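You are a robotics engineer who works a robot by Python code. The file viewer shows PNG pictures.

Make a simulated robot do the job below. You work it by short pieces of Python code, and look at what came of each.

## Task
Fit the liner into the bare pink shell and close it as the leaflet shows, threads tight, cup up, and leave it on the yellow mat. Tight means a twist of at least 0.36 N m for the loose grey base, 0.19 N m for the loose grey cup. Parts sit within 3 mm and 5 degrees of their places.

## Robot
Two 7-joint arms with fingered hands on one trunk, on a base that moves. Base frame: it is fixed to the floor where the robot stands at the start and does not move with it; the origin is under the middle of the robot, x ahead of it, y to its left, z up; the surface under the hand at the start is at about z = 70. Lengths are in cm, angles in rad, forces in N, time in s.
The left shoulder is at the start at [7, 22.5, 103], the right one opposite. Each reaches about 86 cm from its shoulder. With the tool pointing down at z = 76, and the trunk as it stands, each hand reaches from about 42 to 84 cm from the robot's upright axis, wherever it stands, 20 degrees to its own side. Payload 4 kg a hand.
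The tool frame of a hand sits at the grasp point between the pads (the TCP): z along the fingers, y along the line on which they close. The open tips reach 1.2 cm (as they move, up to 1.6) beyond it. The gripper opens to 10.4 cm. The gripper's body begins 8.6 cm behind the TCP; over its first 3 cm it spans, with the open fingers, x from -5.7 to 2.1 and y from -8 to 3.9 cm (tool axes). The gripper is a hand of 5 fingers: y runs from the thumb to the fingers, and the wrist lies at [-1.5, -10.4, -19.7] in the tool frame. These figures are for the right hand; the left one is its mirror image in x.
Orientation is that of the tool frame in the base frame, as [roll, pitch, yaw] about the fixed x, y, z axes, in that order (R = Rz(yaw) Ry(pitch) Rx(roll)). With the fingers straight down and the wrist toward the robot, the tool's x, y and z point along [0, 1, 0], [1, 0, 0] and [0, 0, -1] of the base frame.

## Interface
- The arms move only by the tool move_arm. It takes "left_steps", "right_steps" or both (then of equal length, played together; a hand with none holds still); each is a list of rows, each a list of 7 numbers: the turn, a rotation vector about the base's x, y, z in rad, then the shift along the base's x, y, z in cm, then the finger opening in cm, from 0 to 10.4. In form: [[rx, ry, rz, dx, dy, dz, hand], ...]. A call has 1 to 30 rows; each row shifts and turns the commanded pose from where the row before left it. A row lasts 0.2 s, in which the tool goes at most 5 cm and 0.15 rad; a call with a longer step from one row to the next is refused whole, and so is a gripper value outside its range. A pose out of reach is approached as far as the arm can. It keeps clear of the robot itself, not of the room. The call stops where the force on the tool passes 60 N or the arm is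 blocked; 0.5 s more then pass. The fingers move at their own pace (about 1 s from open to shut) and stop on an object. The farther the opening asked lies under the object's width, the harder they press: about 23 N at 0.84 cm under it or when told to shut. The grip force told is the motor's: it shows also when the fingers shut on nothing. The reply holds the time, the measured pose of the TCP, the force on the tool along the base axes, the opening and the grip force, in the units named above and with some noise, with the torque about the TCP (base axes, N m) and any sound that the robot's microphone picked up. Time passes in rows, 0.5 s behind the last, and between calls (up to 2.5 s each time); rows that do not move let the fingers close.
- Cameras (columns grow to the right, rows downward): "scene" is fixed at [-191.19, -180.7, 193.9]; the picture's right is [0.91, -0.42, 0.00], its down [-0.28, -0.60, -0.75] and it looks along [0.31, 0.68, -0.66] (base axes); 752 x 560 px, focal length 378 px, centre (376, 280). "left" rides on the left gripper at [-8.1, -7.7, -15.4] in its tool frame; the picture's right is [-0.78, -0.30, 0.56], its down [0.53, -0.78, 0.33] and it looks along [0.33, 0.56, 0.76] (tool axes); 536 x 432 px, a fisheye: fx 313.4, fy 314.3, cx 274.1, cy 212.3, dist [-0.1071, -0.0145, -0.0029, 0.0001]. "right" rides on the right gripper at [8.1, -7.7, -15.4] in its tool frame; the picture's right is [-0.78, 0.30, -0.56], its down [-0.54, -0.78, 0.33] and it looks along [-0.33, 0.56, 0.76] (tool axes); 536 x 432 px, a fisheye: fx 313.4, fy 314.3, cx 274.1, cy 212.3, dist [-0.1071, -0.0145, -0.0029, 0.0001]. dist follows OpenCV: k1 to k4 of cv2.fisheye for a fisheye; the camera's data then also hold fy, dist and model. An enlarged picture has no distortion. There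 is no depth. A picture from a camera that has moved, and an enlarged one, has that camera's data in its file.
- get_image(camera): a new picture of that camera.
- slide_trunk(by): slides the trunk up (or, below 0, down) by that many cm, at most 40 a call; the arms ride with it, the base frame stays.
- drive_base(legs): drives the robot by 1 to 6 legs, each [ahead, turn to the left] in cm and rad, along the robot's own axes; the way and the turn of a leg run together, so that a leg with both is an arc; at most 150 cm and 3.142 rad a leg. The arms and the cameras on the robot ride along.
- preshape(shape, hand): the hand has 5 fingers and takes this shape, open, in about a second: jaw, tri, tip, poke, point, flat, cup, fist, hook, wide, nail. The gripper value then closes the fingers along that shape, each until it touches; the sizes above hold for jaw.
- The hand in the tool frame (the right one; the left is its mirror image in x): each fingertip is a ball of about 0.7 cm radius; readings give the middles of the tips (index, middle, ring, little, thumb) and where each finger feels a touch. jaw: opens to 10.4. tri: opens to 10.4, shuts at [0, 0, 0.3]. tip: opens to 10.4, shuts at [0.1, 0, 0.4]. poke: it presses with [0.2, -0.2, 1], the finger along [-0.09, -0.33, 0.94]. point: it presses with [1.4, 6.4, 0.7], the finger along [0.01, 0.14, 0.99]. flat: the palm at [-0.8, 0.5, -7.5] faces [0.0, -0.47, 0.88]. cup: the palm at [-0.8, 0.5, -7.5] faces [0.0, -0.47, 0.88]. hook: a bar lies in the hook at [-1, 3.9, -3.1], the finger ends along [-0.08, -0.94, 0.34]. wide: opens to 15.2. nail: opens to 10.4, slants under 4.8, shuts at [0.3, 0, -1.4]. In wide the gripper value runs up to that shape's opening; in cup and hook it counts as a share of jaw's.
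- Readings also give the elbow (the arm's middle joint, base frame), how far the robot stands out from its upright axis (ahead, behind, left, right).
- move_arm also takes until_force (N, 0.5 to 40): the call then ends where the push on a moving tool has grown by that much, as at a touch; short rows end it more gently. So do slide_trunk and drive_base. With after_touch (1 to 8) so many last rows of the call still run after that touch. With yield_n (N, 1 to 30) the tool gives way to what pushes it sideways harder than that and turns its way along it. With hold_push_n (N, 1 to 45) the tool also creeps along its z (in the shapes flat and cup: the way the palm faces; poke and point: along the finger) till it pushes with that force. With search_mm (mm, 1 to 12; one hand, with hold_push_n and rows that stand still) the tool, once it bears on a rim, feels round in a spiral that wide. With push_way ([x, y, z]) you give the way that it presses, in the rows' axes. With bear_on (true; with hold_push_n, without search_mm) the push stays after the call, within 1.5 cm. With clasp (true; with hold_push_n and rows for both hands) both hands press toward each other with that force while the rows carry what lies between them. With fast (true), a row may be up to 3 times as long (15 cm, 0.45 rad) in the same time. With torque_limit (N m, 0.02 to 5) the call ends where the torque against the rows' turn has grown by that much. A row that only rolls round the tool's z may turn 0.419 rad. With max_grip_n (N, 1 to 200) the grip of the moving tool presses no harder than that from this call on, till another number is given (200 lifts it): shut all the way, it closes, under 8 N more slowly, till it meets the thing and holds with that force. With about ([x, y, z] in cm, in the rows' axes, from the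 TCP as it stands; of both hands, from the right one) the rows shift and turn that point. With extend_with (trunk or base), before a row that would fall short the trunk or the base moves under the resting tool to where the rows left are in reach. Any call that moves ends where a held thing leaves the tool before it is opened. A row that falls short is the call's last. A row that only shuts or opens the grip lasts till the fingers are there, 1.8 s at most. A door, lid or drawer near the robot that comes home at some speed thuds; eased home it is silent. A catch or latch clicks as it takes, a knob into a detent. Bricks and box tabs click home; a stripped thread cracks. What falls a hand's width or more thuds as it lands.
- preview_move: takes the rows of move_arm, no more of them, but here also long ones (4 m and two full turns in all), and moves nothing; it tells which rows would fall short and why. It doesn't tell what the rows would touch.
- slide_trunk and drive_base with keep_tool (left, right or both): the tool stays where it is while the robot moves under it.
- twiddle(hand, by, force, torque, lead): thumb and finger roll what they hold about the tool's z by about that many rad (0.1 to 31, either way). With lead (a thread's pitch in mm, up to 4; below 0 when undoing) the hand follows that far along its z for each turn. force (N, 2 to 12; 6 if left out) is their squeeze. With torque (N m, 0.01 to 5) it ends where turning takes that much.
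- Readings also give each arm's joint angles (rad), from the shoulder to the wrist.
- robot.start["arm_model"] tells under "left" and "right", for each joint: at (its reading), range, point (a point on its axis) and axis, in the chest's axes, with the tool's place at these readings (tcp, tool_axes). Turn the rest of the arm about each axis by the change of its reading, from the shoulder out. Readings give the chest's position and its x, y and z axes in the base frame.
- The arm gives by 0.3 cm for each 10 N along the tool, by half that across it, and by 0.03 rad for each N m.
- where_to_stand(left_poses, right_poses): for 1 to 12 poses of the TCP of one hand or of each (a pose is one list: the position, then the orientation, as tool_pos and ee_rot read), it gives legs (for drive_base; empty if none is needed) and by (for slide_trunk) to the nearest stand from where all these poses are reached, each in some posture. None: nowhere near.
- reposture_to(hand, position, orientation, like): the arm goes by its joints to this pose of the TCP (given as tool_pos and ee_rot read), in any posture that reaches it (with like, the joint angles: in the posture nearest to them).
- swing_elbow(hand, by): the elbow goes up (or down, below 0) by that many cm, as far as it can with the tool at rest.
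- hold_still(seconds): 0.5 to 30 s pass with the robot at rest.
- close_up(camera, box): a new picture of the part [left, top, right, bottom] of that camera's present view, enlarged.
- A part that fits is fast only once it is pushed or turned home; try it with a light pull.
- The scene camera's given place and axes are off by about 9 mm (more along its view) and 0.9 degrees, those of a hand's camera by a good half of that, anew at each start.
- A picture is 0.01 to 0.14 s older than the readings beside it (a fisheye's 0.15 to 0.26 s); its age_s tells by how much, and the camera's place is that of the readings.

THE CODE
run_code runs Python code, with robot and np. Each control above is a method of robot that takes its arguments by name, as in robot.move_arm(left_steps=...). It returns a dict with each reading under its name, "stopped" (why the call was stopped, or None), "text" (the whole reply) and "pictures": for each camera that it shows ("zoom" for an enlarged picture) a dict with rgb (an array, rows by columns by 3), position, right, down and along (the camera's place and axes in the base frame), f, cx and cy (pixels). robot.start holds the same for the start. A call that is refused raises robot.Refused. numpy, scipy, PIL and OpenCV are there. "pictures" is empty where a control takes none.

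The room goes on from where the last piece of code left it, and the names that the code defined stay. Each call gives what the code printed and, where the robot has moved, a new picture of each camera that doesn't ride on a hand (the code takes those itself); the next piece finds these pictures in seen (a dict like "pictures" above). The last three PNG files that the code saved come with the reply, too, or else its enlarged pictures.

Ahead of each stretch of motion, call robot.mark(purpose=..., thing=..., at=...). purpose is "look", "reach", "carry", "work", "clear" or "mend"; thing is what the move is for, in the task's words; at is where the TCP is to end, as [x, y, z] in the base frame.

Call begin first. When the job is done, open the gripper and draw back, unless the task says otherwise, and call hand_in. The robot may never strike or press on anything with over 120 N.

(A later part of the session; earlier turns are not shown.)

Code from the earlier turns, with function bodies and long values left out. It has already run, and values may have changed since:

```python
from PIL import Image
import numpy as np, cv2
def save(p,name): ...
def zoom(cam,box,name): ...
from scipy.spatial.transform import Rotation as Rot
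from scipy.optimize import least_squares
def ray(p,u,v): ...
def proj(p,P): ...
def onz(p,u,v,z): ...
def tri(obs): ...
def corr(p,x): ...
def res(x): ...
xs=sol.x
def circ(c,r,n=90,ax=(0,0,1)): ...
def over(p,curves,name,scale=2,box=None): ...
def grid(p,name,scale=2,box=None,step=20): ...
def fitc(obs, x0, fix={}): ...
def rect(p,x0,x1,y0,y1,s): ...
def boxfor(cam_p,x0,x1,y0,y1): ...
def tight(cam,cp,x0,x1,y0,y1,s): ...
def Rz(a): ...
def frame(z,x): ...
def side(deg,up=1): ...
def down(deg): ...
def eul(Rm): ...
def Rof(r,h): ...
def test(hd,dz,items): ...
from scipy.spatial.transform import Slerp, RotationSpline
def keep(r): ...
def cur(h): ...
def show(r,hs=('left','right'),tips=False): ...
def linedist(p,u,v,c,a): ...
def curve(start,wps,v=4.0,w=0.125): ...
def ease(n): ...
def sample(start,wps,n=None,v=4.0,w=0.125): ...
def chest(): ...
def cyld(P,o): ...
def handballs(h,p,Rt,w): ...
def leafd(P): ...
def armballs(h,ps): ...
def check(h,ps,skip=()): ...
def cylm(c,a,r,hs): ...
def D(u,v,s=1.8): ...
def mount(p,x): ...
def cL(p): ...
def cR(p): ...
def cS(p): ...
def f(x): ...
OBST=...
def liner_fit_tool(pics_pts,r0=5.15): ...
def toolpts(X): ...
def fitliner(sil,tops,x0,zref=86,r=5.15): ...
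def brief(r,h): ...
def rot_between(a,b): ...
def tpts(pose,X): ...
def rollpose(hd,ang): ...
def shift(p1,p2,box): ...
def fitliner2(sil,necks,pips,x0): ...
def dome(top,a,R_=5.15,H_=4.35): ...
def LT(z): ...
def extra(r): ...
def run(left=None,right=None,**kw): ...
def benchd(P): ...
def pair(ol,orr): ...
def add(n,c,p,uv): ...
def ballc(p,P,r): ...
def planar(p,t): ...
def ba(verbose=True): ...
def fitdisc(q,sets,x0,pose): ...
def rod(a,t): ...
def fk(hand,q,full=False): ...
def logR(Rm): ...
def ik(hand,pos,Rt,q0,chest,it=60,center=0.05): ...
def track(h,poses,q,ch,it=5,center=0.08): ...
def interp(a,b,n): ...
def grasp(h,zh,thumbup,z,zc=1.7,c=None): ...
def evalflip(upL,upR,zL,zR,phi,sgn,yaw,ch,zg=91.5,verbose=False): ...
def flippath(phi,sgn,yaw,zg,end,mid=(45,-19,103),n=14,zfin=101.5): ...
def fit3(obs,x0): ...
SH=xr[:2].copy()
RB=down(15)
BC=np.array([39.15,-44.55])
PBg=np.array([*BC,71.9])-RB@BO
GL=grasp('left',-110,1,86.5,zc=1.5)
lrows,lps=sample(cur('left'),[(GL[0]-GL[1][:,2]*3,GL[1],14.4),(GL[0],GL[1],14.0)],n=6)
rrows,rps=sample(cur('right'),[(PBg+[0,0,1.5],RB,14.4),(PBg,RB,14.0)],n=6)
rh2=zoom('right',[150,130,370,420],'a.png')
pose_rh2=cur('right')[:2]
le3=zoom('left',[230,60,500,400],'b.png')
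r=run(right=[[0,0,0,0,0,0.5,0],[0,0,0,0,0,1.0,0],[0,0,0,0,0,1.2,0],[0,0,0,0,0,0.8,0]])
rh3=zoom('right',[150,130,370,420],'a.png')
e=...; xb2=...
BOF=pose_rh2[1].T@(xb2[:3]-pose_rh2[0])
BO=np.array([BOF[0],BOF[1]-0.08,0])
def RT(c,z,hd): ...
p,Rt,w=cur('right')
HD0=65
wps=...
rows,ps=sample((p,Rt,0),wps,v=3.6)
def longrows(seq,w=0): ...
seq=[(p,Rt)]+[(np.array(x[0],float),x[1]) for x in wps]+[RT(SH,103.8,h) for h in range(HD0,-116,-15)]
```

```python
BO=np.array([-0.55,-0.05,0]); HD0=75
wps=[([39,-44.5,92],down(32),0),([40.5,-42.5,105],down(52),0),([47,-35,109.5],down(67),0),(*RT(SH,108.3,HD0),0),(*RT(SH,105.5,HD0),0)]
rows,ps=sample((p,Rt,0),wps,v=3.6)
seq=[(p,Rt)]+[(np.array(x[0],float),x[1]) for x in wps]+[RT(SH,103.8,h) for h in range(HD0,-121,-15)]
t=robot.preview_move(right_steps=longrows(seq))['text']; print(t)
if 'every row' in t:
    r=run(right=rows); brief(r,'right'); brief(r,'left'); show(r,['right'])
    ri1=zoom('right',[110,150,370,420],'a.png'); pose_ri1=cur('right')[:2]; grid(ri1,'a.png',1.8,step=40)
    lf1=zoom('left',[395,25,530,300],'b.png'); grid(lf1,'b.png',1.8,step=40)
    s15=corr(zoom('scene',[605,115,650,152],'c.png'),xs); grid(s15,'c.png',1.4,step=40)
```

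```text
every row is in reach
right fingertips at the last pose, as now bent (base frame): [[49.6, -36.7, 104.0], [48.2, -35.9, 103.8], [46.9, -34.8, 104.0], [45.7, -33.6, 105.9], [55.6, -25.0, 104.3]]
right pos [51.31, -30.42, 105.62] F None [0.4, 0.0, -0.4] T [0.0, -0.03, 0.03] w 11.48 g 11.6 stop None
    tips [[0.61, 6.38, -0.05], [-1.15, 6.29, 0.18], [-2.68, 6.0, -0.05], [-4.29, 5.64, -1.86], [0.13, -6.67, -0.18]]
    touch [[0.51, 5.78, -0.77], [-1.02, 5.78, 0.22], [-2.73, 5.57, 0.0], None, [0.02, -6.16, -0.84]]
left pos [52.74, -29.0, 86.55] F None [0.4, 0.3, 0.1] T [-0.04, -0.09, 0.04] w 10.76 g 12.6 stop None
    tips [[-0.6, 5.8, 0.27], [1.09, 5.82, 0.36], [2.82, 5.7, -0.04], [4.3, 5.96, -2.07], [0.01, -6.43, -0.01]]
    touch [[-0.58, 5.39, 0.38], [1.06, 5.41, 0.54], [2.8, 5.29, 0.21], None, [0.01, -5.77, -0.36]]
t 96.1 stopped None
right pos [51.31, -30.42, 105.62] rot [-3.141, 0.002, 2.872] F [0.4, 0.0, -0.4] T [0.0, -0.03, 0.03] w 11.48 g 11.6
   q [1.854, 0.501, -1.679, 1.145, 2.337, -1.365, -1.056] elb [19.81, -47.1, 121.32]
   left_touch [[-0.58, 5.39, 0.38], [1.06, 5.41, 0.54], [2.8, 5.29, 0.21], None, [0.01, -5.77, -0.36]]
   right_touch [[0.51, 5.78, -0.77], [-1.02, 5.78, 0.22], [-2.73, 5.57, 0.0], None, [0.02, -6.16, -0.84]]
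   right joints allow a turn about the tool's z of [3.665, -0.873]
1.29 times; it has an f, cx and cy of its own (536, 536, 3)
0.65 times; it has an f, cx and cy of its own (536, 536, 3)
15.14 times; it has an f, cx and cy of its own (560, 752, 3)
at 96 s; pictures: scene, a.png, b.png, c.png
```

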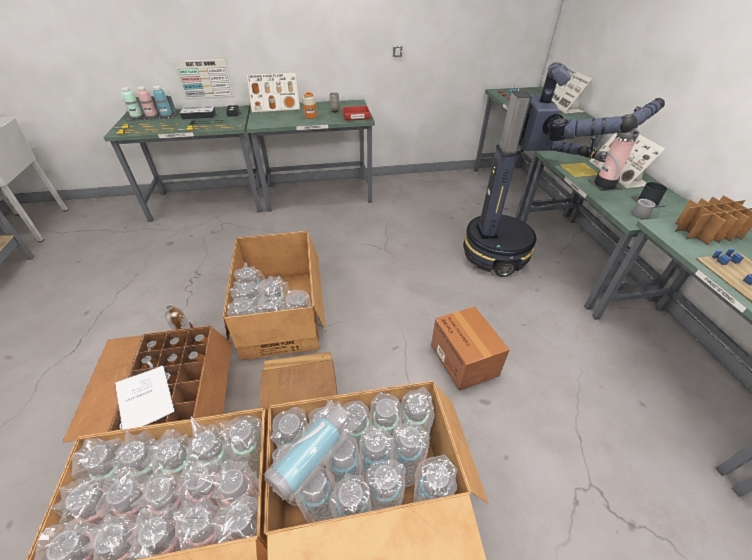

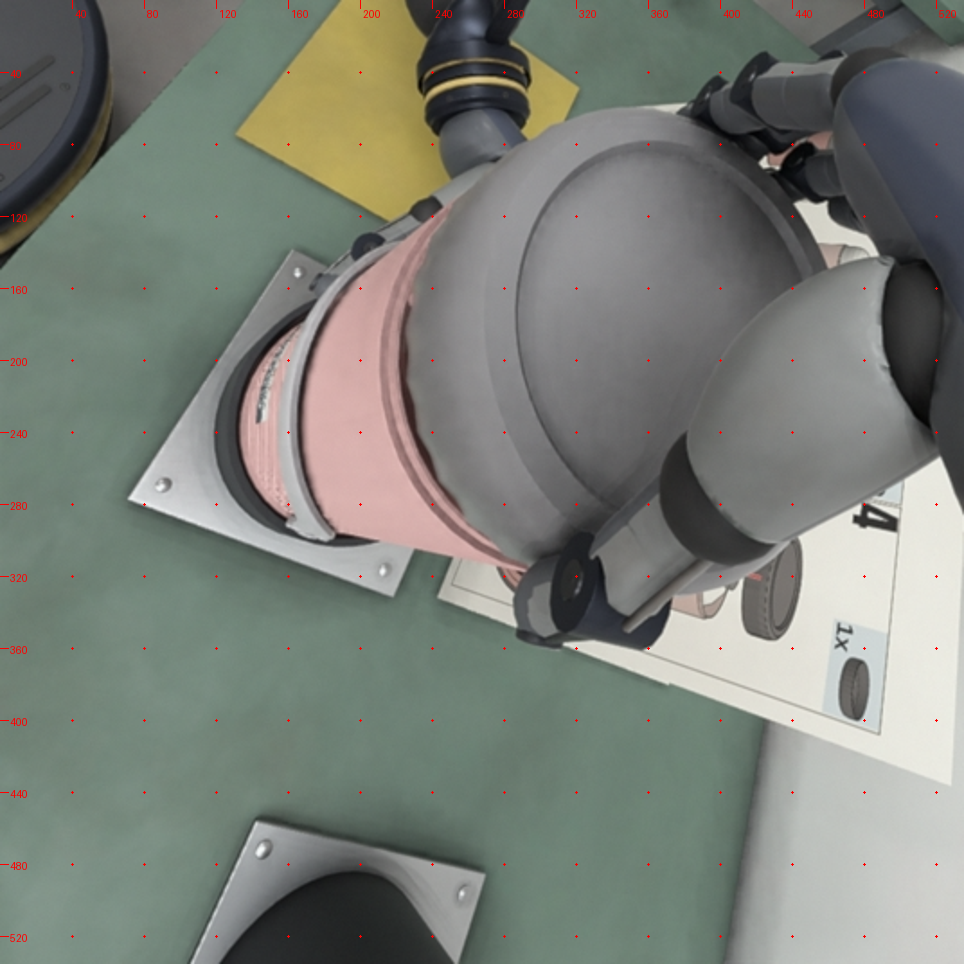

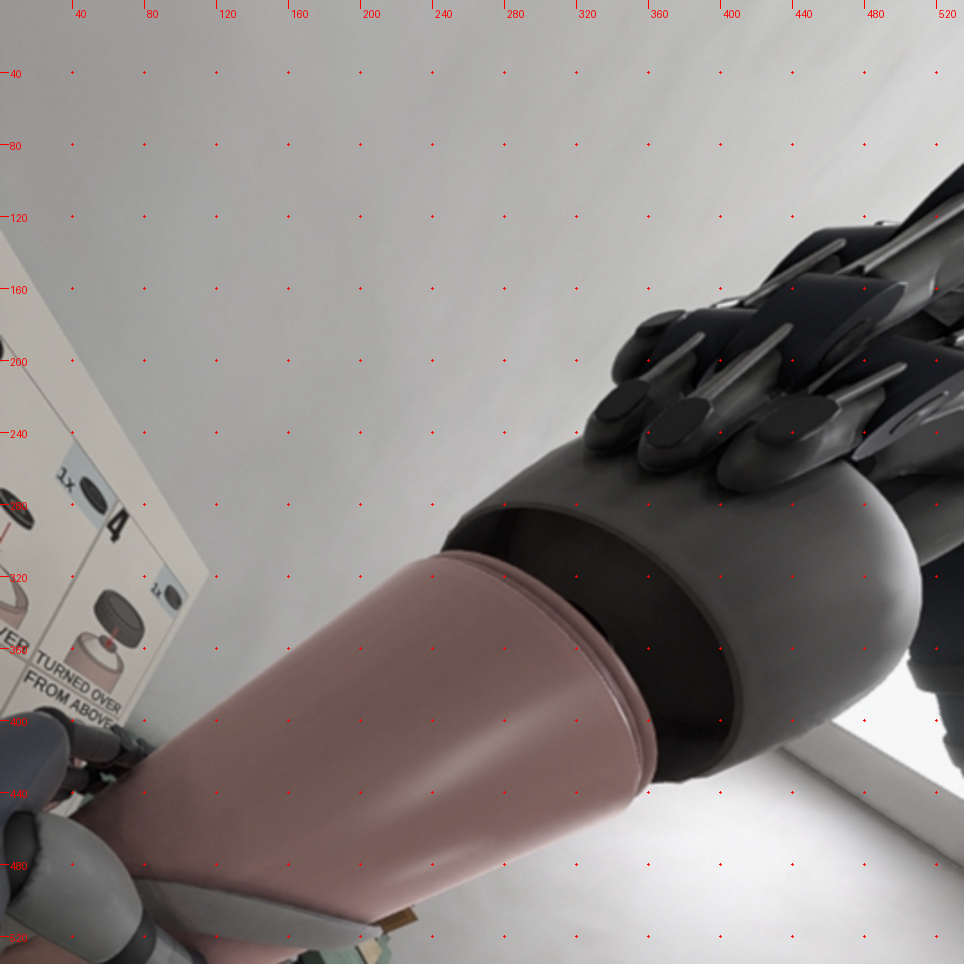

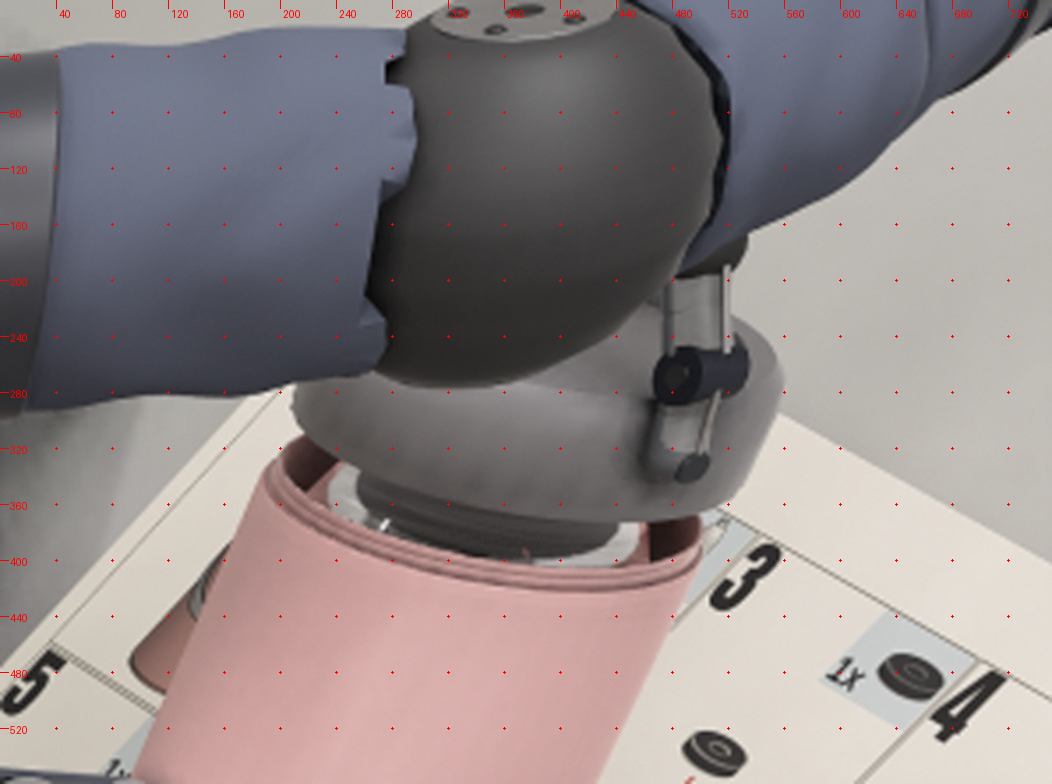

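```python
shL=[(cL(lf1),*D(u,v)) for u,v in[(410,560),(445,561),(520,603),(590,662),(630,725),(641,770),(634,798)]]
shS=[(cS(s15),*D(u,v,1.4)) for u,v in[(265,474),(330,537),(450,578),(580,591),(660,586),(697,566)]]
shR=[(cR(ri1),*D(u,v)) for u,v in[(432,225),(392,300),(380,370),(395,450),(440,520),(500,562)]]
baL=[(cL(lf1),*D(u,v)) for u,v in[(443,547),(465,517),(520,501),(600,515),(680,570),(730,650),(743,720),(725,765),(680,782)]]
baS=[(cS(s15),*D(u,v,1.4)) for u,v in[(293,415),(350,462),(450,497),(560,517),(660,521),(720,505)]]
baR=[(cR(ri1),*D(u,v)) for u,v in[(445,215),(413,290),(405,360),(420,430),(460,505),(510,555)]]
def cres(obs,c,n,r):
    n=np.array(n,float); n/=np.linalg.norm(n); o=[]; C=circ(c,r,1441,ax=n)
    for p,u,v in obs:
        oo,d=ray(p,u,v); P=oo+d*((c-oo)@n)/(d@n); e=P-c; rr=np.linalg.norm(e); t=np.cross(n,e/rr); m=np.cross(t,d); m/=np.linalg.norm(m)
        o.append((rr-r)*abs(m@e/rr))
    return o
def joint(sh,ba,tilt=True,rs=6.0,rb=6.1,x0=(51.8,-30.5,101.4,0,0,2.2)):
    def f(x):
        o=[]
        for i,(a,b) in enumerate(zip(sh,ba)):
            bias=x[10+3*i:13+3*i]
            o+=cres(a,x[:3]+bias,[x[6],x[7],1],rs)+cres(b,x[:3]+x[3:6]+bias,[x[8],x[9],1],rb)+list(bias*0.15)
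        return o+list(x[6:8]*6)+list(x[8:10]*(2 if tilt else 50))
    s=least_squares(f,np.r_[x0,0,0,0,0,np.zeros(3*len(sh))]); print('c',s.x[:3],'rel',s.x[3:6],'tilt deg',np.degrees(s.x[6:10]),'res',np.abs(s.fun).max().round(2)); return s.x
x=joint([shL,shS,shR],[baL,baS,baR]); x=joint([shL,shS,shR],[baL,baS,baR],False); joint([shL,shR],[baL,baR],False); joint([shL,shS],[baL,baS],False)
over(cL(lf1),[circ(x[:3]+x[10:13],6.0),circ(x[:3]+x[3:6]+x[10:13],6.1)],'b.png',3,box=[200,230,480,480])
over(cR(ri1),[circ(x[:3]+x[16:19],6.0),circ(x[:3]+x[3:6]+x[16:19],6.1),circ(x[:3]+x[3:6]+x[16:19]+[0,0,3.5],4.6)],'a.png',3,box=[190,40,480,350])
```

```text
c [ 51.79 -30.71 101.57] rel [0.06 0.07 2.21] tilt deg [ 0.28  0.3  -0.47 -0.3 ] res 0.13
c [ 51.8  -30.71 101.56] rel [0.05 0.08 2.2 ] tilt deg [ 0.38  0.54 -0.01 -0.01] res 0.13
c [ 51.81 -30.78 101.64] rel [0.04 0.06 2.29] tilt deg [ 0.46  0.05 -0.01  0.01] res 0.12
c [ 51.66 -30.81 101.61] rel [-0.01 -0.03  2.26] tilt deg [ 0.68  0.61 -0.01 -0.  ] res 0.12
at 96 s; pictures: b.png, a.png
```

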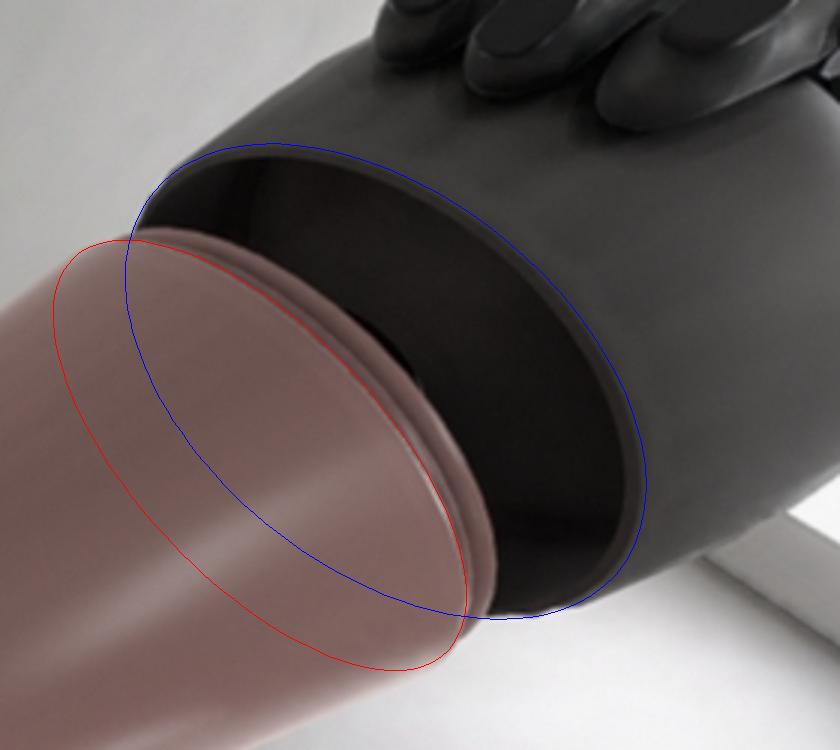

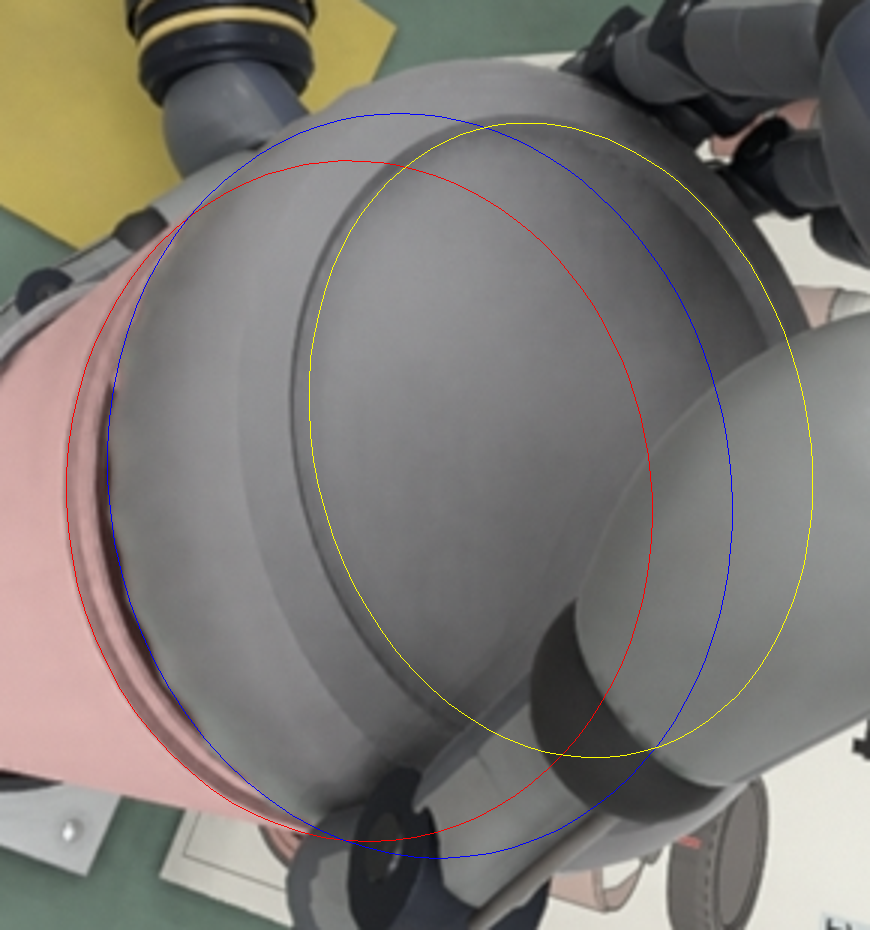

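```python
r=run(right=[[0,0,0,-0.03,-0.04,-0.5,0]]*2+[[0,0,0,0,0,-0.3,0]]*1+[[0,0,0,0,0,-0.15,0]]*10,until_force=4); brief(r,'right'); brief(r,'left')
lf2=zoom('left',[420,60,510,260],'b.png')
s16=corr(zoom('scene',[605,115,650,152],'c.png'),xs)
```

```text
>> stopped in row 8 (right hand): the force on the tool changed by as much as was asked; the commanded pose now lies on the row's line, as far along as the tool got
right pos [51.26, -30.46, 104.02] F None [-0.9, 0.1, 0.2] T [-0.01, 0.04, -0.04] w 11.48 g 11.8 stop stopped in row 8 (right hand): the force on the tool changed by as much as was asked; the commanded pose now lies on the row's line, as far along as the tool got
    tips [[0.6, 6.31, 0.01], [-1.0, 6.26, 0.19], [-2.68, 6.0, -0.05], [-4.29, 5.64, -1.86], [0.02, -6.7, -0.17]]
    touch [[0.65, 5.71, -0.75], [-0.96, 5.78, 0.21], [-2.58, 5.59, -0.17], None, [-0.02, -6.11, -0.86]]
left pos [52.78, -28.97, 86.56] F None [1.2, 0.6, 0.0] T [-0.06, -0.05, 0.09] w 10.66 g 12.1 stop stopped in row 8 (right hand): the force on the tool changed by as much as was asked; the commanded pose now lies on the row's line, as far along as the tool got
    tips [[-0.6, 5.8, 0.27], [1.01, 5.82, 0.39], [2.82, 5.7, -0.04], [4.3, 5.96, -2.07], [-0.01, -6.37, -0.04]]
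    touch [[-0.74, 4.78, -1.33], [0.92, 5.37, 0.57], [2.77, 5.19, 0.25], None, [0.03, -5.94, -0.39]]
1.51 times; it has an f, cx and cy of its own (536, 536, 3)
15.14 times; it has an f, cx and cy of its own (560, 752, 3)
at 98 s; pictures: scene, b.png, c.png
```

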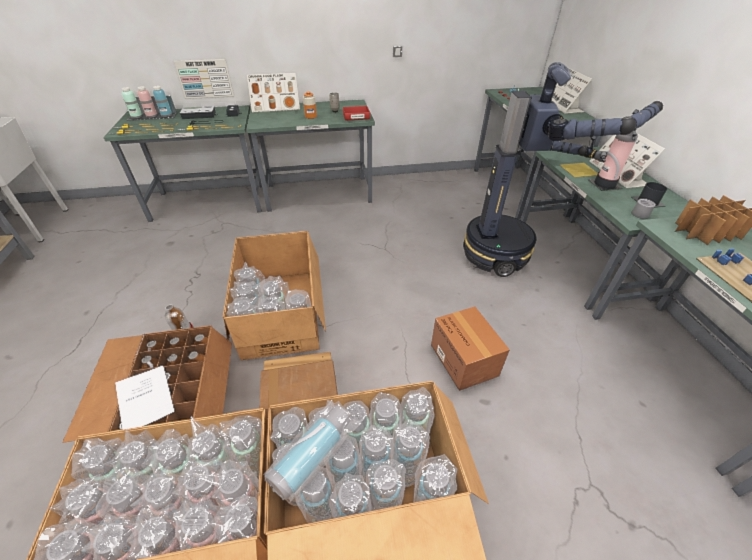

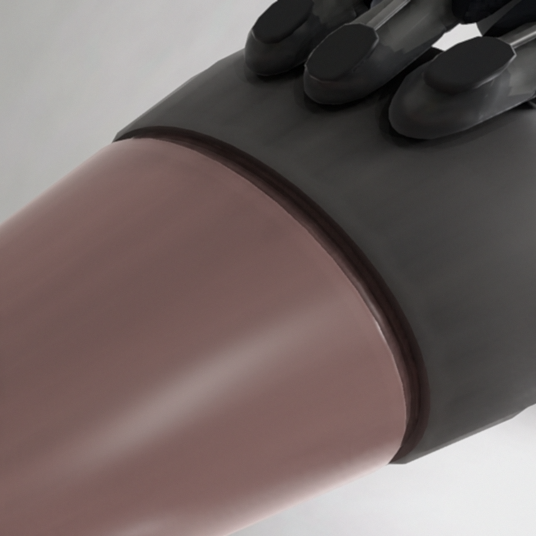

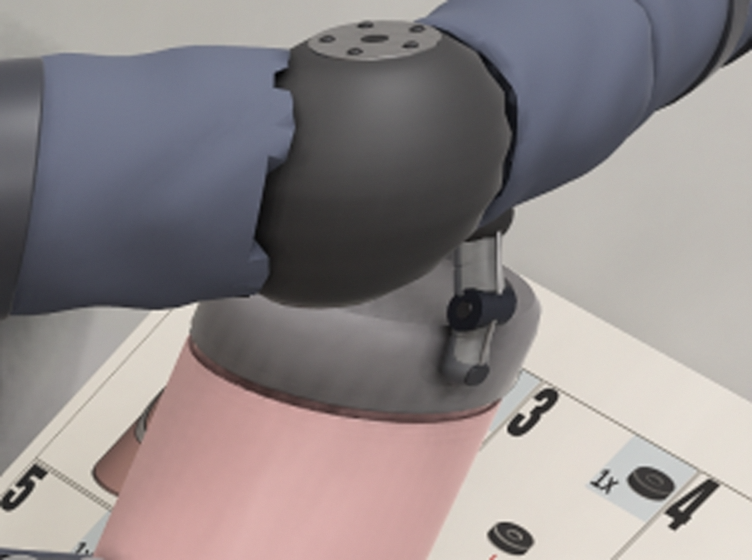

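```python
def heading(h): Rm=cur(h)[1]; return np.degrees(np.arctan2(Rm[1,1],Rm[0,1]))
def turn(ang,step,off,hand='right',w=0,**kw):
    p,Rt,_=cur(hand); n=int(np.ceil(abs(ang)/step)); ab=Rt@off
    return run(**{hand:[[0,0,ang/n,0,0,0,w]]*n},about=[float(x) for x in ab],**kw)
robot.mark(purpose='work',thing='grey base',at=[52.3,-30.8,103.7])
h0=heading('right')
r=turn(-np.radians(185),0.145,BO,hold_push_n=4,torque_limit=0.16); brief(r,'right'); brief(r,'left'); print(h0,heading('right'))
lf3=zoom('left',[420,60,510,260],'b.png')
s17=corr(zoom('scene',[605,115,650,152],'c.png'),xs)
```

```text
right pos [52.23, -31.14, 103.86] F None [-2.3, -1.6, 3.1] T [0.18, -0.04, 0.05] w 11.63 g 12.3 stop None
    tips [[0.6, 6.31, 0.01], [-1.1, 6.38, 0.23], [-2.68, 6.0, -0.05], [-4.29, 5.64, -1.86], [0.02, -6.7, -0.17]]
    touch [[0.42, 5.84, -0.93], [-0.97, 5.88, 0.25], [-2.71, 5.59, -0.03], None, [-0.05, -6.12, -0.92]]
left pos [52.82, -29.01, 86.65] F None [2.9, 0.4, 0.2] T [-0.07, -0.08, -0.02] w 10.61 g 12.3 stop None
    tips [[-0.6, 5.8, 0.27], [1.13, 5.83, 0.37], [2.69, 5.72, 0.02], [4.3, 5.96, -2.07], [-0.01, -6.37, -0.04]]
    touch [[-0.68, 4.64, -1.32], [1.1, 5.22, 0.65], [2.69, 5.13, 0.21], None, [0.01, -5.94, -0.4]]
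74.496081112552 -110.22623354501663
1.51 times; it has an f, cx and cy of its own (536, 536, 3)
15.14 times; it has an f, cx and cy of its own (560, 752, 3)
at 103 s; pictures: scene, b.png, c.png
```

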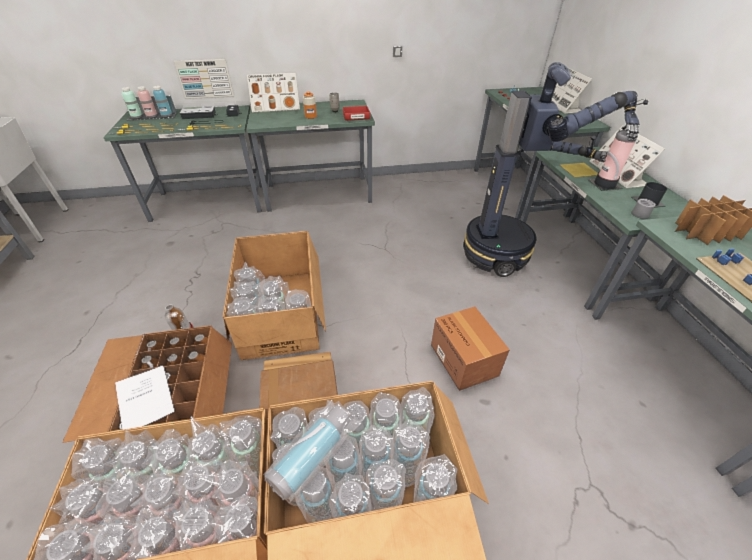

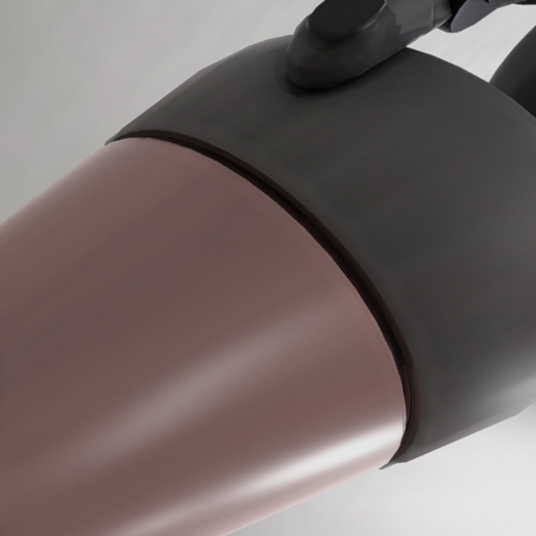

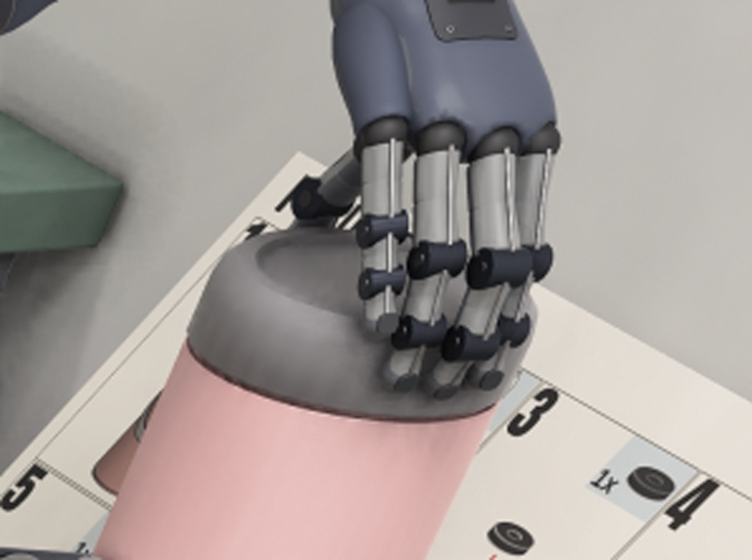

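```python
BO=np.array([-0.6,0.0,0])
def regrip(off,wopen,ang,cap,hand='right',dz=0):
    r=run(**{hand:[[0]*6+[wopen]]})
    p,Rt,_=cur(hand); ab=[float(x) for x in Rt@off]
    for step in (0.33,0.145):
        n=int(np.ceil(abs(ang)/step))+(1 if step>0.2 else 0); e=np.diff(ease(n)) if step>0.2 else np.ones(n)/n
        try:
            r=run(**{hand:[[0,0,ang*k,0,0,dz*k,wopen] for k in e]},about=ab); print('step',step); break
        except robot.Refused as ex_: print('refused',ex_)
    if r['stopped']: return r
    return run(**{hand:[[0]*7]*2},max_grip_n=cap)
r=regrip(BO,13.8,np.radians(185),15); brief(r,'right'); print(heading('right'))
if not r['stopped'] and r['right_grasp_force']>8:
    r=run(left=[[0]*7],max_grip_n=200)
    h0=heading('right')
    r=turn(-np.radians(185),0.145,BO,hold_push_n=4,torque_limit=0.16); brief(r,'right'); brief(r,'left'); print(h0,heading('right'))
lf4=zoom('left',[420,60,510,260],'b.png')
s18=corr(zoom('scene',[605,115,650,152],'c.png'),xs)
```

```text
refused row 3 steps farther than a row can; nothing moved
step 0.145
right pos [51.17, -30.45, 103.83] F [0.52, 0.59, 1.55] [1.4, 1.6, 3.2] T [0.19, -0.03, -0.02] w 11.43 g 14.8 stop None
    tips [[0.57, 6.4, 0.15], [-1.02, 6.29, 0.18], [-2.82, 5.89, 0.02], [-4.28, 5.54, -1.84], [0.1, -6.92, -0.35]]
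    touch [[0.54, 5.71, -0.91], [-0.92, 5.81, 0.22], [-2.62, 5.41, 0.02], None, [-0.05, -6.24, -0.86]]
74.83969451766411
right pos [52.15, -31.24, 103.8] F None [-1.1, -6.3, 4.4] T [-0.41, 0.13, 0.08] w 11.28 g 15.1 stop None
    tips [[0.68, 6.2, 0.09], [-1.13, 6.18, 0.3], [-2.74, 5.71, 0.16], [-4.28, 5.54, -1.84], [0.06, -7.1, -0.42]]
    touch [[0.64, 5.35, -0.71], [-1.07, 5.65, 0.27], [-2.61, 5.23, 0.11], None, [-0.11, -6.49, -0.93]]
left pos [52.81, -28.73, 86.67] F None [0.5, 5.7, 0.5] T [-0.08, -0.08, -0.08] w 10.16 g 22.9 stop None
    tips [[-0.66, 5.69, 0.33], [1.09, 5.77, 0.43], [2.8, 5.7, 0.1], [4.27, 5.79, -2.02], [0.01, -6.26, -0.02]]
    touch [[-0.64, 5.22, 0.5], [1.09, 5.33, 0.62], [2.74, 5.22, 0.32], None, [0.02, -5.79, -0.33]]
74.89768847394414 -110.17731192800892
1.51 times; it has an f, cx and cy of its own (536, 536, 3)
15.14 times; it has an f, cx and cy of its own (560, 752, 3)
at 118 s; pictures: scene, b.png, c.png
```

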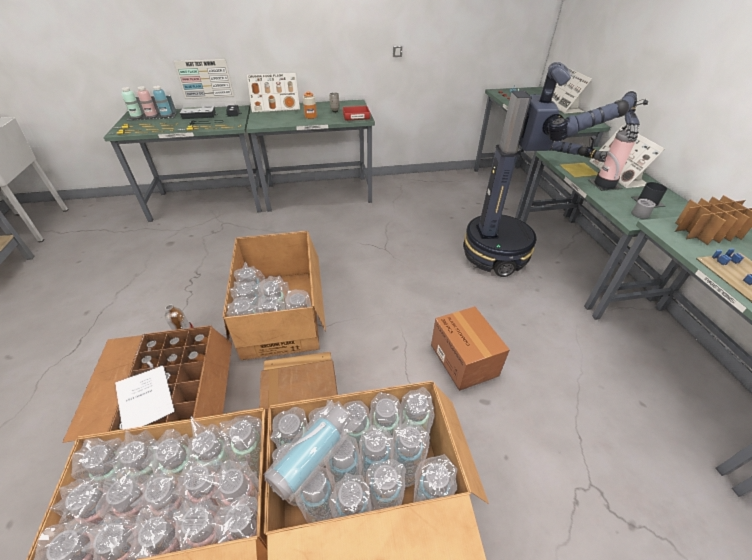

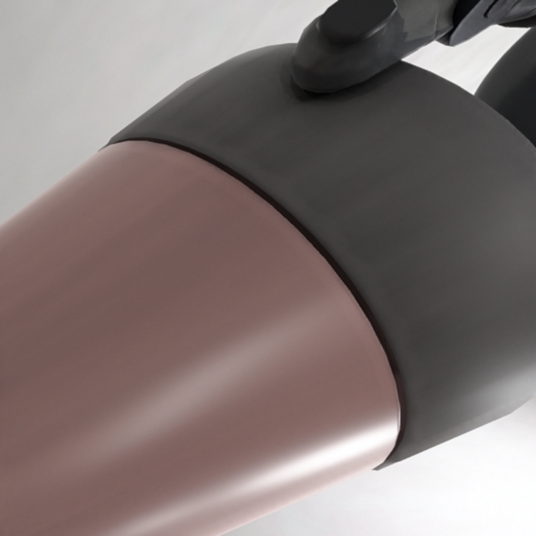

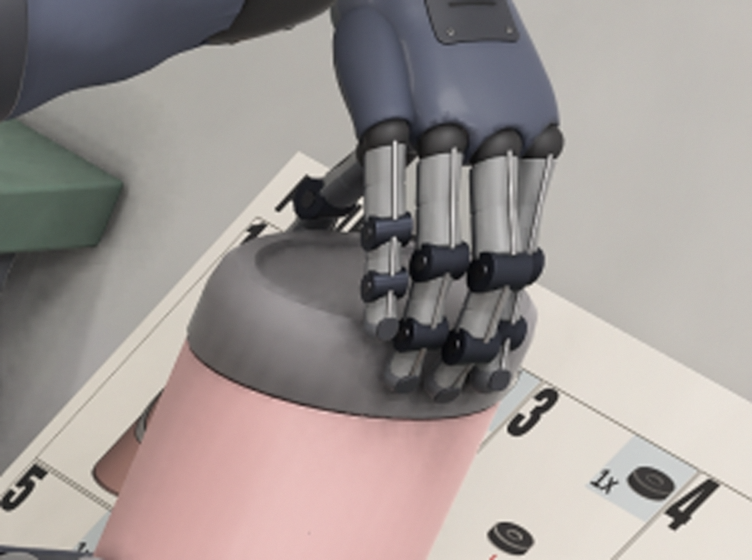

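```python
def regrip(off,wopen,ang,cap,hand='right',dz=0,centre=None,off2=None):
    p,Rt,_=cur(hand); c=p+Rt@off if centre is None else np.array([*centre,p[2]])
    off2=off if off2 is None else off2
    R1=Rz(ang)@Rt; s=np.sign(ang); n=int(np.ceil((abs(ang)-0.28)/0.34)); d0=c-p; d1=-(R1@off2)
    rows=[[0]*6+[wopen],[0,0,0.14*s,d0[0],d0[1],0,wopen]]+[[*(Rt[:,2]*-(ang-0.28*s)/n),0,0,0,wopen]]*n+[[0,0,0.14*s,d1[0],d1[1],dz,wopen]]
    r=run(**{hand:rows})
    if r['stopped']: return r
    return run(**{hand:[[0]*7]*2},max_grip_n=cap)
def tz(r,h,c):
    F=np.array(r.get(h+'_mean force',r[h+'_wrist_force'])); d=(np.array(r[h+'_tool_pos'])[:2]-c)/100
    return round(r[h+'_wrist_torque'][2]+d[0]*F[1]-d[1]*F[0],3)
CB=np.array([51.72,-30.75])
BO=np.array([-0.6,-0.2,0])
r=regrip(BO,13.8,np.radians(180),18,centre=CB,dz=-0.2); brief(r,'right'); print(heading('right'),tz(r,'right',CB),tz(r,'left',CB))
if not r['stopped'] and r['right_grasp_force']>8:
    h0=heading('right')
    r=turn(-np.radians(178),0.105,BO,hold_push_n=3,torque_limit=0.18); brief(r,'right'); brief(r,'left'); print(h0,heading('right'),tz(r,'right',CB),tz(r,'left',CB))
lf5=zoom('left',[420,60,510,260],'b.png')
```

```text
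right pos [51.43, -29.9, 103.48] F [-0.49, 0.11, 1.33] [0.0, 0.6, 5.5] T [-0.35, 0.15, 0.04] w 11.77 g 17.6 stop None
    tips [[0.65, 6.01, 0.2], [-1.09, 5.78, 0.47], [-2.77, 5.47, 0.08], [-4.33, 5.69, -1.8], [0.16, -7.58, -0.71]]
    touch [[0.75, 4.97, -1.31], [-1.08, 5.19, 0.41], [-2.69, 4.84, -0.03], None, [-0.09, -6.91, -0.9]]
69.75309938266399 0.044 0.007
right pos [52.3, -30.91, 103.62] F None [0.3, -7.1, 3.3] T [-0.09, 0.08, 0.15] w 11.13 g 17.5 stop None
    tips [[0.69, 6.07, 0.22], [-1.12, 5.88, 0.38], [-2.73, 5.59, 0.13], [-4.34, 5.17, -1.65], [0.21, -7.19, -0.5]]
    touch [[0.76, 5.03, -1.28], [-0.98, 5.54, 0.41], [-2.58, 4.97, 0.15], None, [0.15, -6.64, -0.65]]
left pos [52.87, -28.57, 86.66] F None [2.4, 9.7, 0.2] T [-0.19, -0.29, -0.23] w 10.17 g 22.8 stop None
    tips [[-0.66, 5.69, 0.33], [1.07, 5.81, 0.47], [2.7, 5.72, 0.08], [4.33, 5.6, -2.02], [0.01, -6.26, -0.02]]
    touch [[-0.59, 5.25, 0.48], [1.17, 5.26, 0.6], [2.67, 5.19, 0.32], None, [-0.09, -5.81, -0.28]]
69.75309938266399 -107.79276107883645 0.109 -0.171
1.51 times; it has an f, cx and cy of its own (536, 536, 3)
at 131 s; pictures: scene, b.png
```

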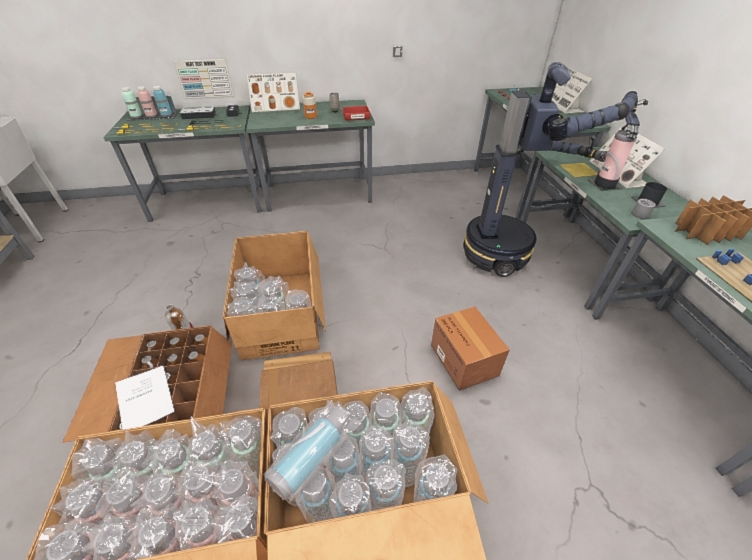

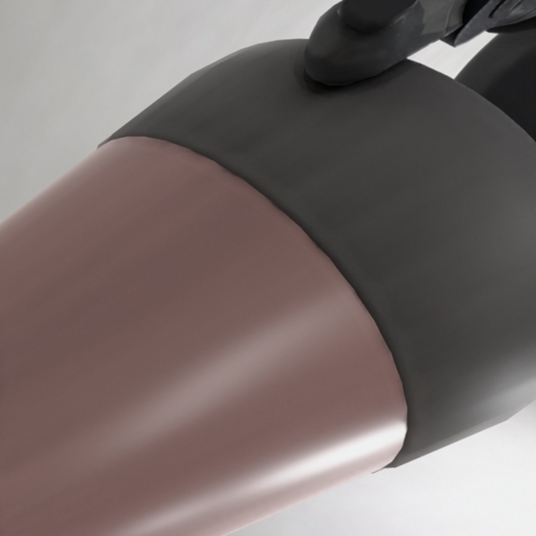

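```python
def regrip(centre,off,wopen,ang,cap,hand='right',z=None):
    r=run(**{hand:[[0]*6+[wopen]]})
    p,Rt,_=cur(hand); R1=Rz(ang)@Rt; s=np.sign(ang); n=int(np.ceil((abs(ang)-0.28)/0.34)); d0=np.array(centre)-p[:2]; d1=-(R1@off); dz=0 if z is None else z-p[2]
    rows=[[0,0,0.14*s,d0[0],d0[1],0,wopen]]+[[*(Rt[:,2]*-(ang-0.28*s)/n),0,0,0,wopen]]*n+[[0,0,0.14*s,d1[0],d1[1],dz,wopen]]
    r=run(**{hand:rows})
    if r['stopped']: return r
    return run(**{hand:[[0]*7]*2},max_grip_n=cap)
def gripcentre(r,hand,x=-0.6):
    t=np.array(r[hand+'_fingertips']); return np.array([x,(t[1,1]+t[4,1])/2+0.06,0])
CB=np.array([51.72,-30.85])
r=regrip(CB,np.array([-0.6,-0.1,0]),13.8,np.radians(125),200,z=103.5); brief(r,'right'); brief(r,'left'); print(heading('right'),tz(r,'right',CB),tz(r,'left',CB))
if not r['stopped'] and r['right_grasp_force']>8:
    BO=gripcentre(r,'right'); print(BO); h0=heading('right')
    r=turn(-np.radians(85),0.05,BO,torque_limit=0.42); brief(r,'right'); brief(r,'left'); print(h0,heading('right'),tz(r,'right',CB),tz(r,'left',CB))
```

```text
right pos [51.45, -29.67, 103.56] F [-0.2, -0.25, 1.51] [-1.3, -1.4, 4.9] T [-0.17, 0.55, 0.07] w 11.3 g 23.1 stop None
    tips [[0.63, 6.27, -0.09], [-1.2, 6.42, 0.06], [-2.83, 6.32, -0.07], [-4.3, 5.58, -1.94], [0.05, -6.58, -0.13]]
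    touch [[0.58, 5.53, -1.09], [-1.09, 6.03, 0.21], [-2.78, 5.98, -0.41], None, [0.07, -5.99, -0.7]]
left pos [52.91, -28.82, 86.39] F [2.34, 3.71, 0.01] [2.5, 3.4, 0.6] T [0.01, -0.11, -0.07] w 10.17 g 22.7 stop None
    tips [[-0.66, 5.69, 0.33], [1.01, 5.86, 0.53], [2.7, 5.72, 0.08], [4.23, 5.7, -2.0], [0.01, -6.26, -0.07]]
    touch [[-0.57, 5.37, 0.56], [1.04, 5.42, 0.57], [2.61, 5.26, 0.23], None, [0.02, -5.67, -0.17]]
17.02165245133869 0.073 -0.073
[-0.6  -0.02  0.  ]
  >> stopped in row 10 (right hand): the torque grew by the amount asked; the commanded pose is now the measured one
right pos [51.76, -29.65, 103.53] F None [1.0, -0.6, 1.7] T [-0.01, 0.0, 0.36] w 11.18 g 22.8 stop stopped in row 10 (right hand): the torque grew by the amount asked; the commanded pose is now the measured one
    tips [[0.6, 6.22, 0.07], [-1.15, 6.36, 0.23], [-2.83, 6.32, -0.07], [-4.3, 5.58, -1.94], [0.12, -6.62, -0.09]]
    touch [[0.47, 5.53, -1.02], [-1.08, 6.07, 0.2], [-2.79, 5.75, -0.35], None, [0.06, -5.99, -0.58]]
left pos [52.88, -28.7, 86.52] F None [1.4, 0.5, 0.0] T [-0.03, -0.02, -0.19] w 10.17 g 23.2 stop stopped in row 10 (right hand): the torque grew by the amount asked; the commanded pose is now the measured one
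    tips [[-0.66, 5.69, 0.33], [1.01, 5.86, 0.53], [2.7, 5.72, 0.08], [4.23, 5.7, -2.0], [0.01, -6.26, -0.07]]
    touch [[-0.64, 5.34, 0.48], [1.03, 5.31, 0.62], [2.65, 5.18, 0.33], None, [-0.01, -5.73, -0.13]]
17.02165245133869 -8.244237821770412 0.348 -0.214
at 141 s; pictures: scene
```

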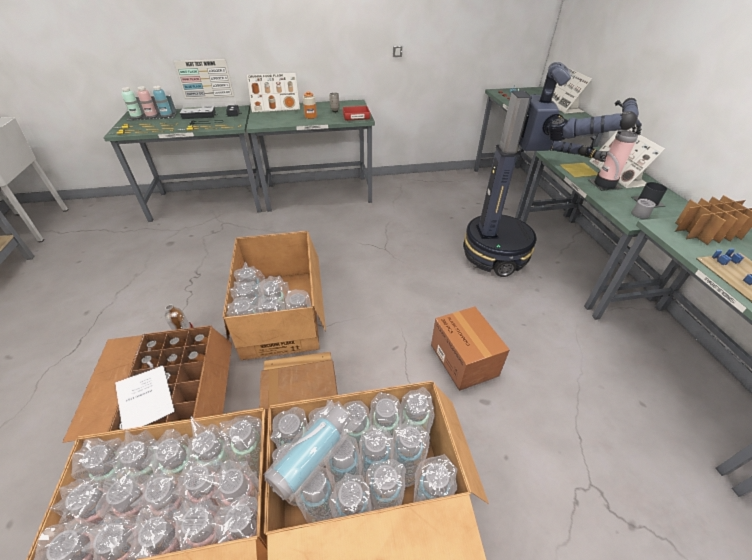

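```python
CB=np.array([51.8,-30.6]); p,Rt,_=cur('right'); ab=[float(CB[0]-p[0]),float(CB[1]-p[1]),0.0]; h0=heading('right')
r=run(right=[[0,0,-0.025,0,0,0,0]]*6+[[0]*7]*2,about=ab,torque_limit=0.22); brief(r,'right'); brief(r,'left'); print(h0,heading('right'),tz(r,'right',CB),tz(r,'left',CB))
lf6=zoom('left',[420,60,510,260],'b.png')
lf7=zoom('left',[230,60,500,400],'a.png')
s19=corr(zoom('scene',[590,115,660,195],'c.png'),xs)
```

```text
>> stopped in row 5 (right hand): the torque grew by the amount asked; the commanded pose is now the measured one
right pos [51.99, -29.69, 103.59] F None [-0.2, -1.3, 1.5] T [0.02, 0.17, 0.45] w 11.18 g 23.0 stop stopped in row 5 (right hand): the torque grew by the amount asked; the commanded pose is now the measured one
    tips [[0.55, 6.14, 0.09], [-1.15, 6.36, 0.23], [-2.74, 6.26, -0.12], [-4.3, 5.58, -1.94], [0.12, -6.62, -0.09]]
    touch [[0.6, 5.62, -1.02], [-1.1, 6.0, 0.26], [-2.67, 5.78, -0.34], None, [0.07, -5.95, -0.58]]
left pos [52.99, -28.58, 86.67] F None [1.8, 1.1, -0.5] T [-0.06, -0.08, -0.27] w 9.65 g 22.6 stop stopped in row 5 (right hand): the torque grew by the amount asked; the commanded pose is now the measured one
    tips [[-0.55, 5.56, 0.31], [1.14, 5.64, 0.41], [2.75, 5.64, 0.13], [4.33, 5.74, -2.03], [0.06, -6.23, 0.0]]
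    touch [[-0.65, 5.16, 0.38], [1.08, 5.35, 0.56], [2.77, 5.21, 0.27], None, [0.0, -5.7, -0.19]]
-8.244237821770412 -13.006167651683718 0.449 -0.293
1.51 times; it has an f, cx and cy of its own (536, 536, 3)
0.80 times; it has an f, cx and cy of its own (536, 536, 3)
7.00 times; it has an f, cx and cy of its own (560, 752, 3)
at 143 s; pictures: scene, b.png, a.png, c.png
```

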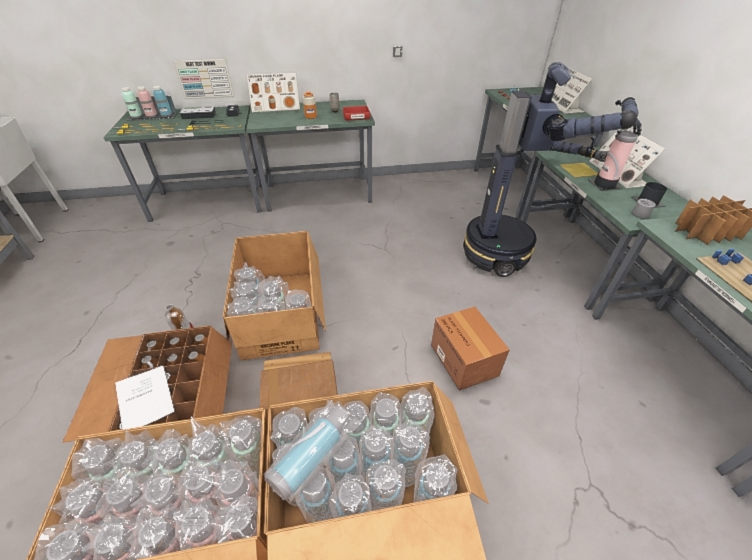

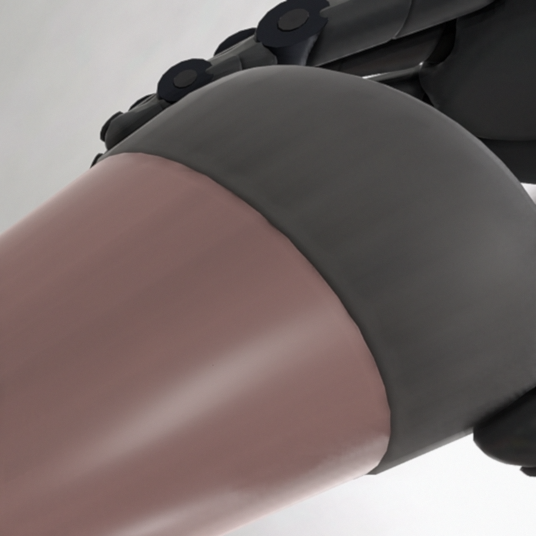

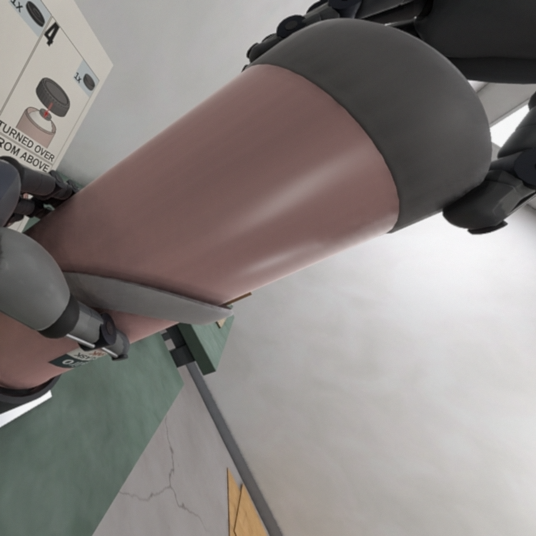

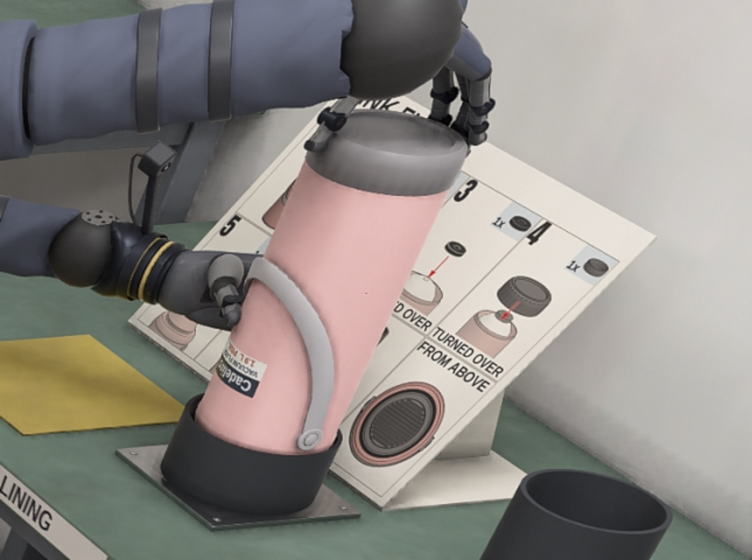

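```python
SH=np.array([51.75,-30.6]); OBST.pop('base',None); OBST.pop('pad',None); OBST['shell']=(SH,6.2,69,105)
pr,Rr_,wr=cur('right'); GR=grasp('right',70,1,86.5,zc=1.7); PRE_R=GR[0]-GR[1][:,2]*6.5
sl=Slerp([0,1],Rot.from_matrix([Rr_,GR[1]]))
wps=[(pr+[0,-0.5,3.5],Rr_,14.0),([49.5,-40,107],sl(0.2).as_matrix(),14.0),([47.8,-43,97],sl(0.65).as_matrix(),14.2),(PRE_R,GR[1],14.4),(GR[0]-GR[1][:,2]*3.0,GR[1],14.4)]
rows,ps=sample((pr,Rr_,14.0),wps,v=3.5); o=check('right',ps)
print([round(float((cyld(x[0],OBST['shell'])-x[1]).min()),1) for x in o])
print(robot.preview_move(right_steps=rows+[[0,0,0,*(GR[1][:,2]*3.0),14]])['text'])
```

```text
right 19 rows; clear {'shell': (0.6, 0, 0), 'lholder': (6.1, 16, 7), 'cup': (7.5, 17, 13), 'holder': (5.1, 19, 5), 'leaflet': (8.0, 19, 5), 'table': (9.5, 18, 13)} maxerr [0. 0.] q end [ 0.32  0.28  0.01  1.35  1.77 -1.02  0.13] elb [  5.98 -36.37  83.52]
[0.6, 0.7, 1.6, 1.8, 2.9, 4.8, 5.6, 6.0, 6.4, 6.9, 7.3, 7.6, 7.8, 7.7, 7.2, 6.4, 5.3, 4.1, 2.7, 1.9]
every row is in reach
right fingertips at the last pose, as now bent (base frame): [[57.1, -34.2, 87.0], [57.4, -34.2, 85.3], [57.2, -34.5, 83.7], [55.9, -35.9, 82.1], [45.1, -30.0, 86.7]]
at 143 s; pictures: scene
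```

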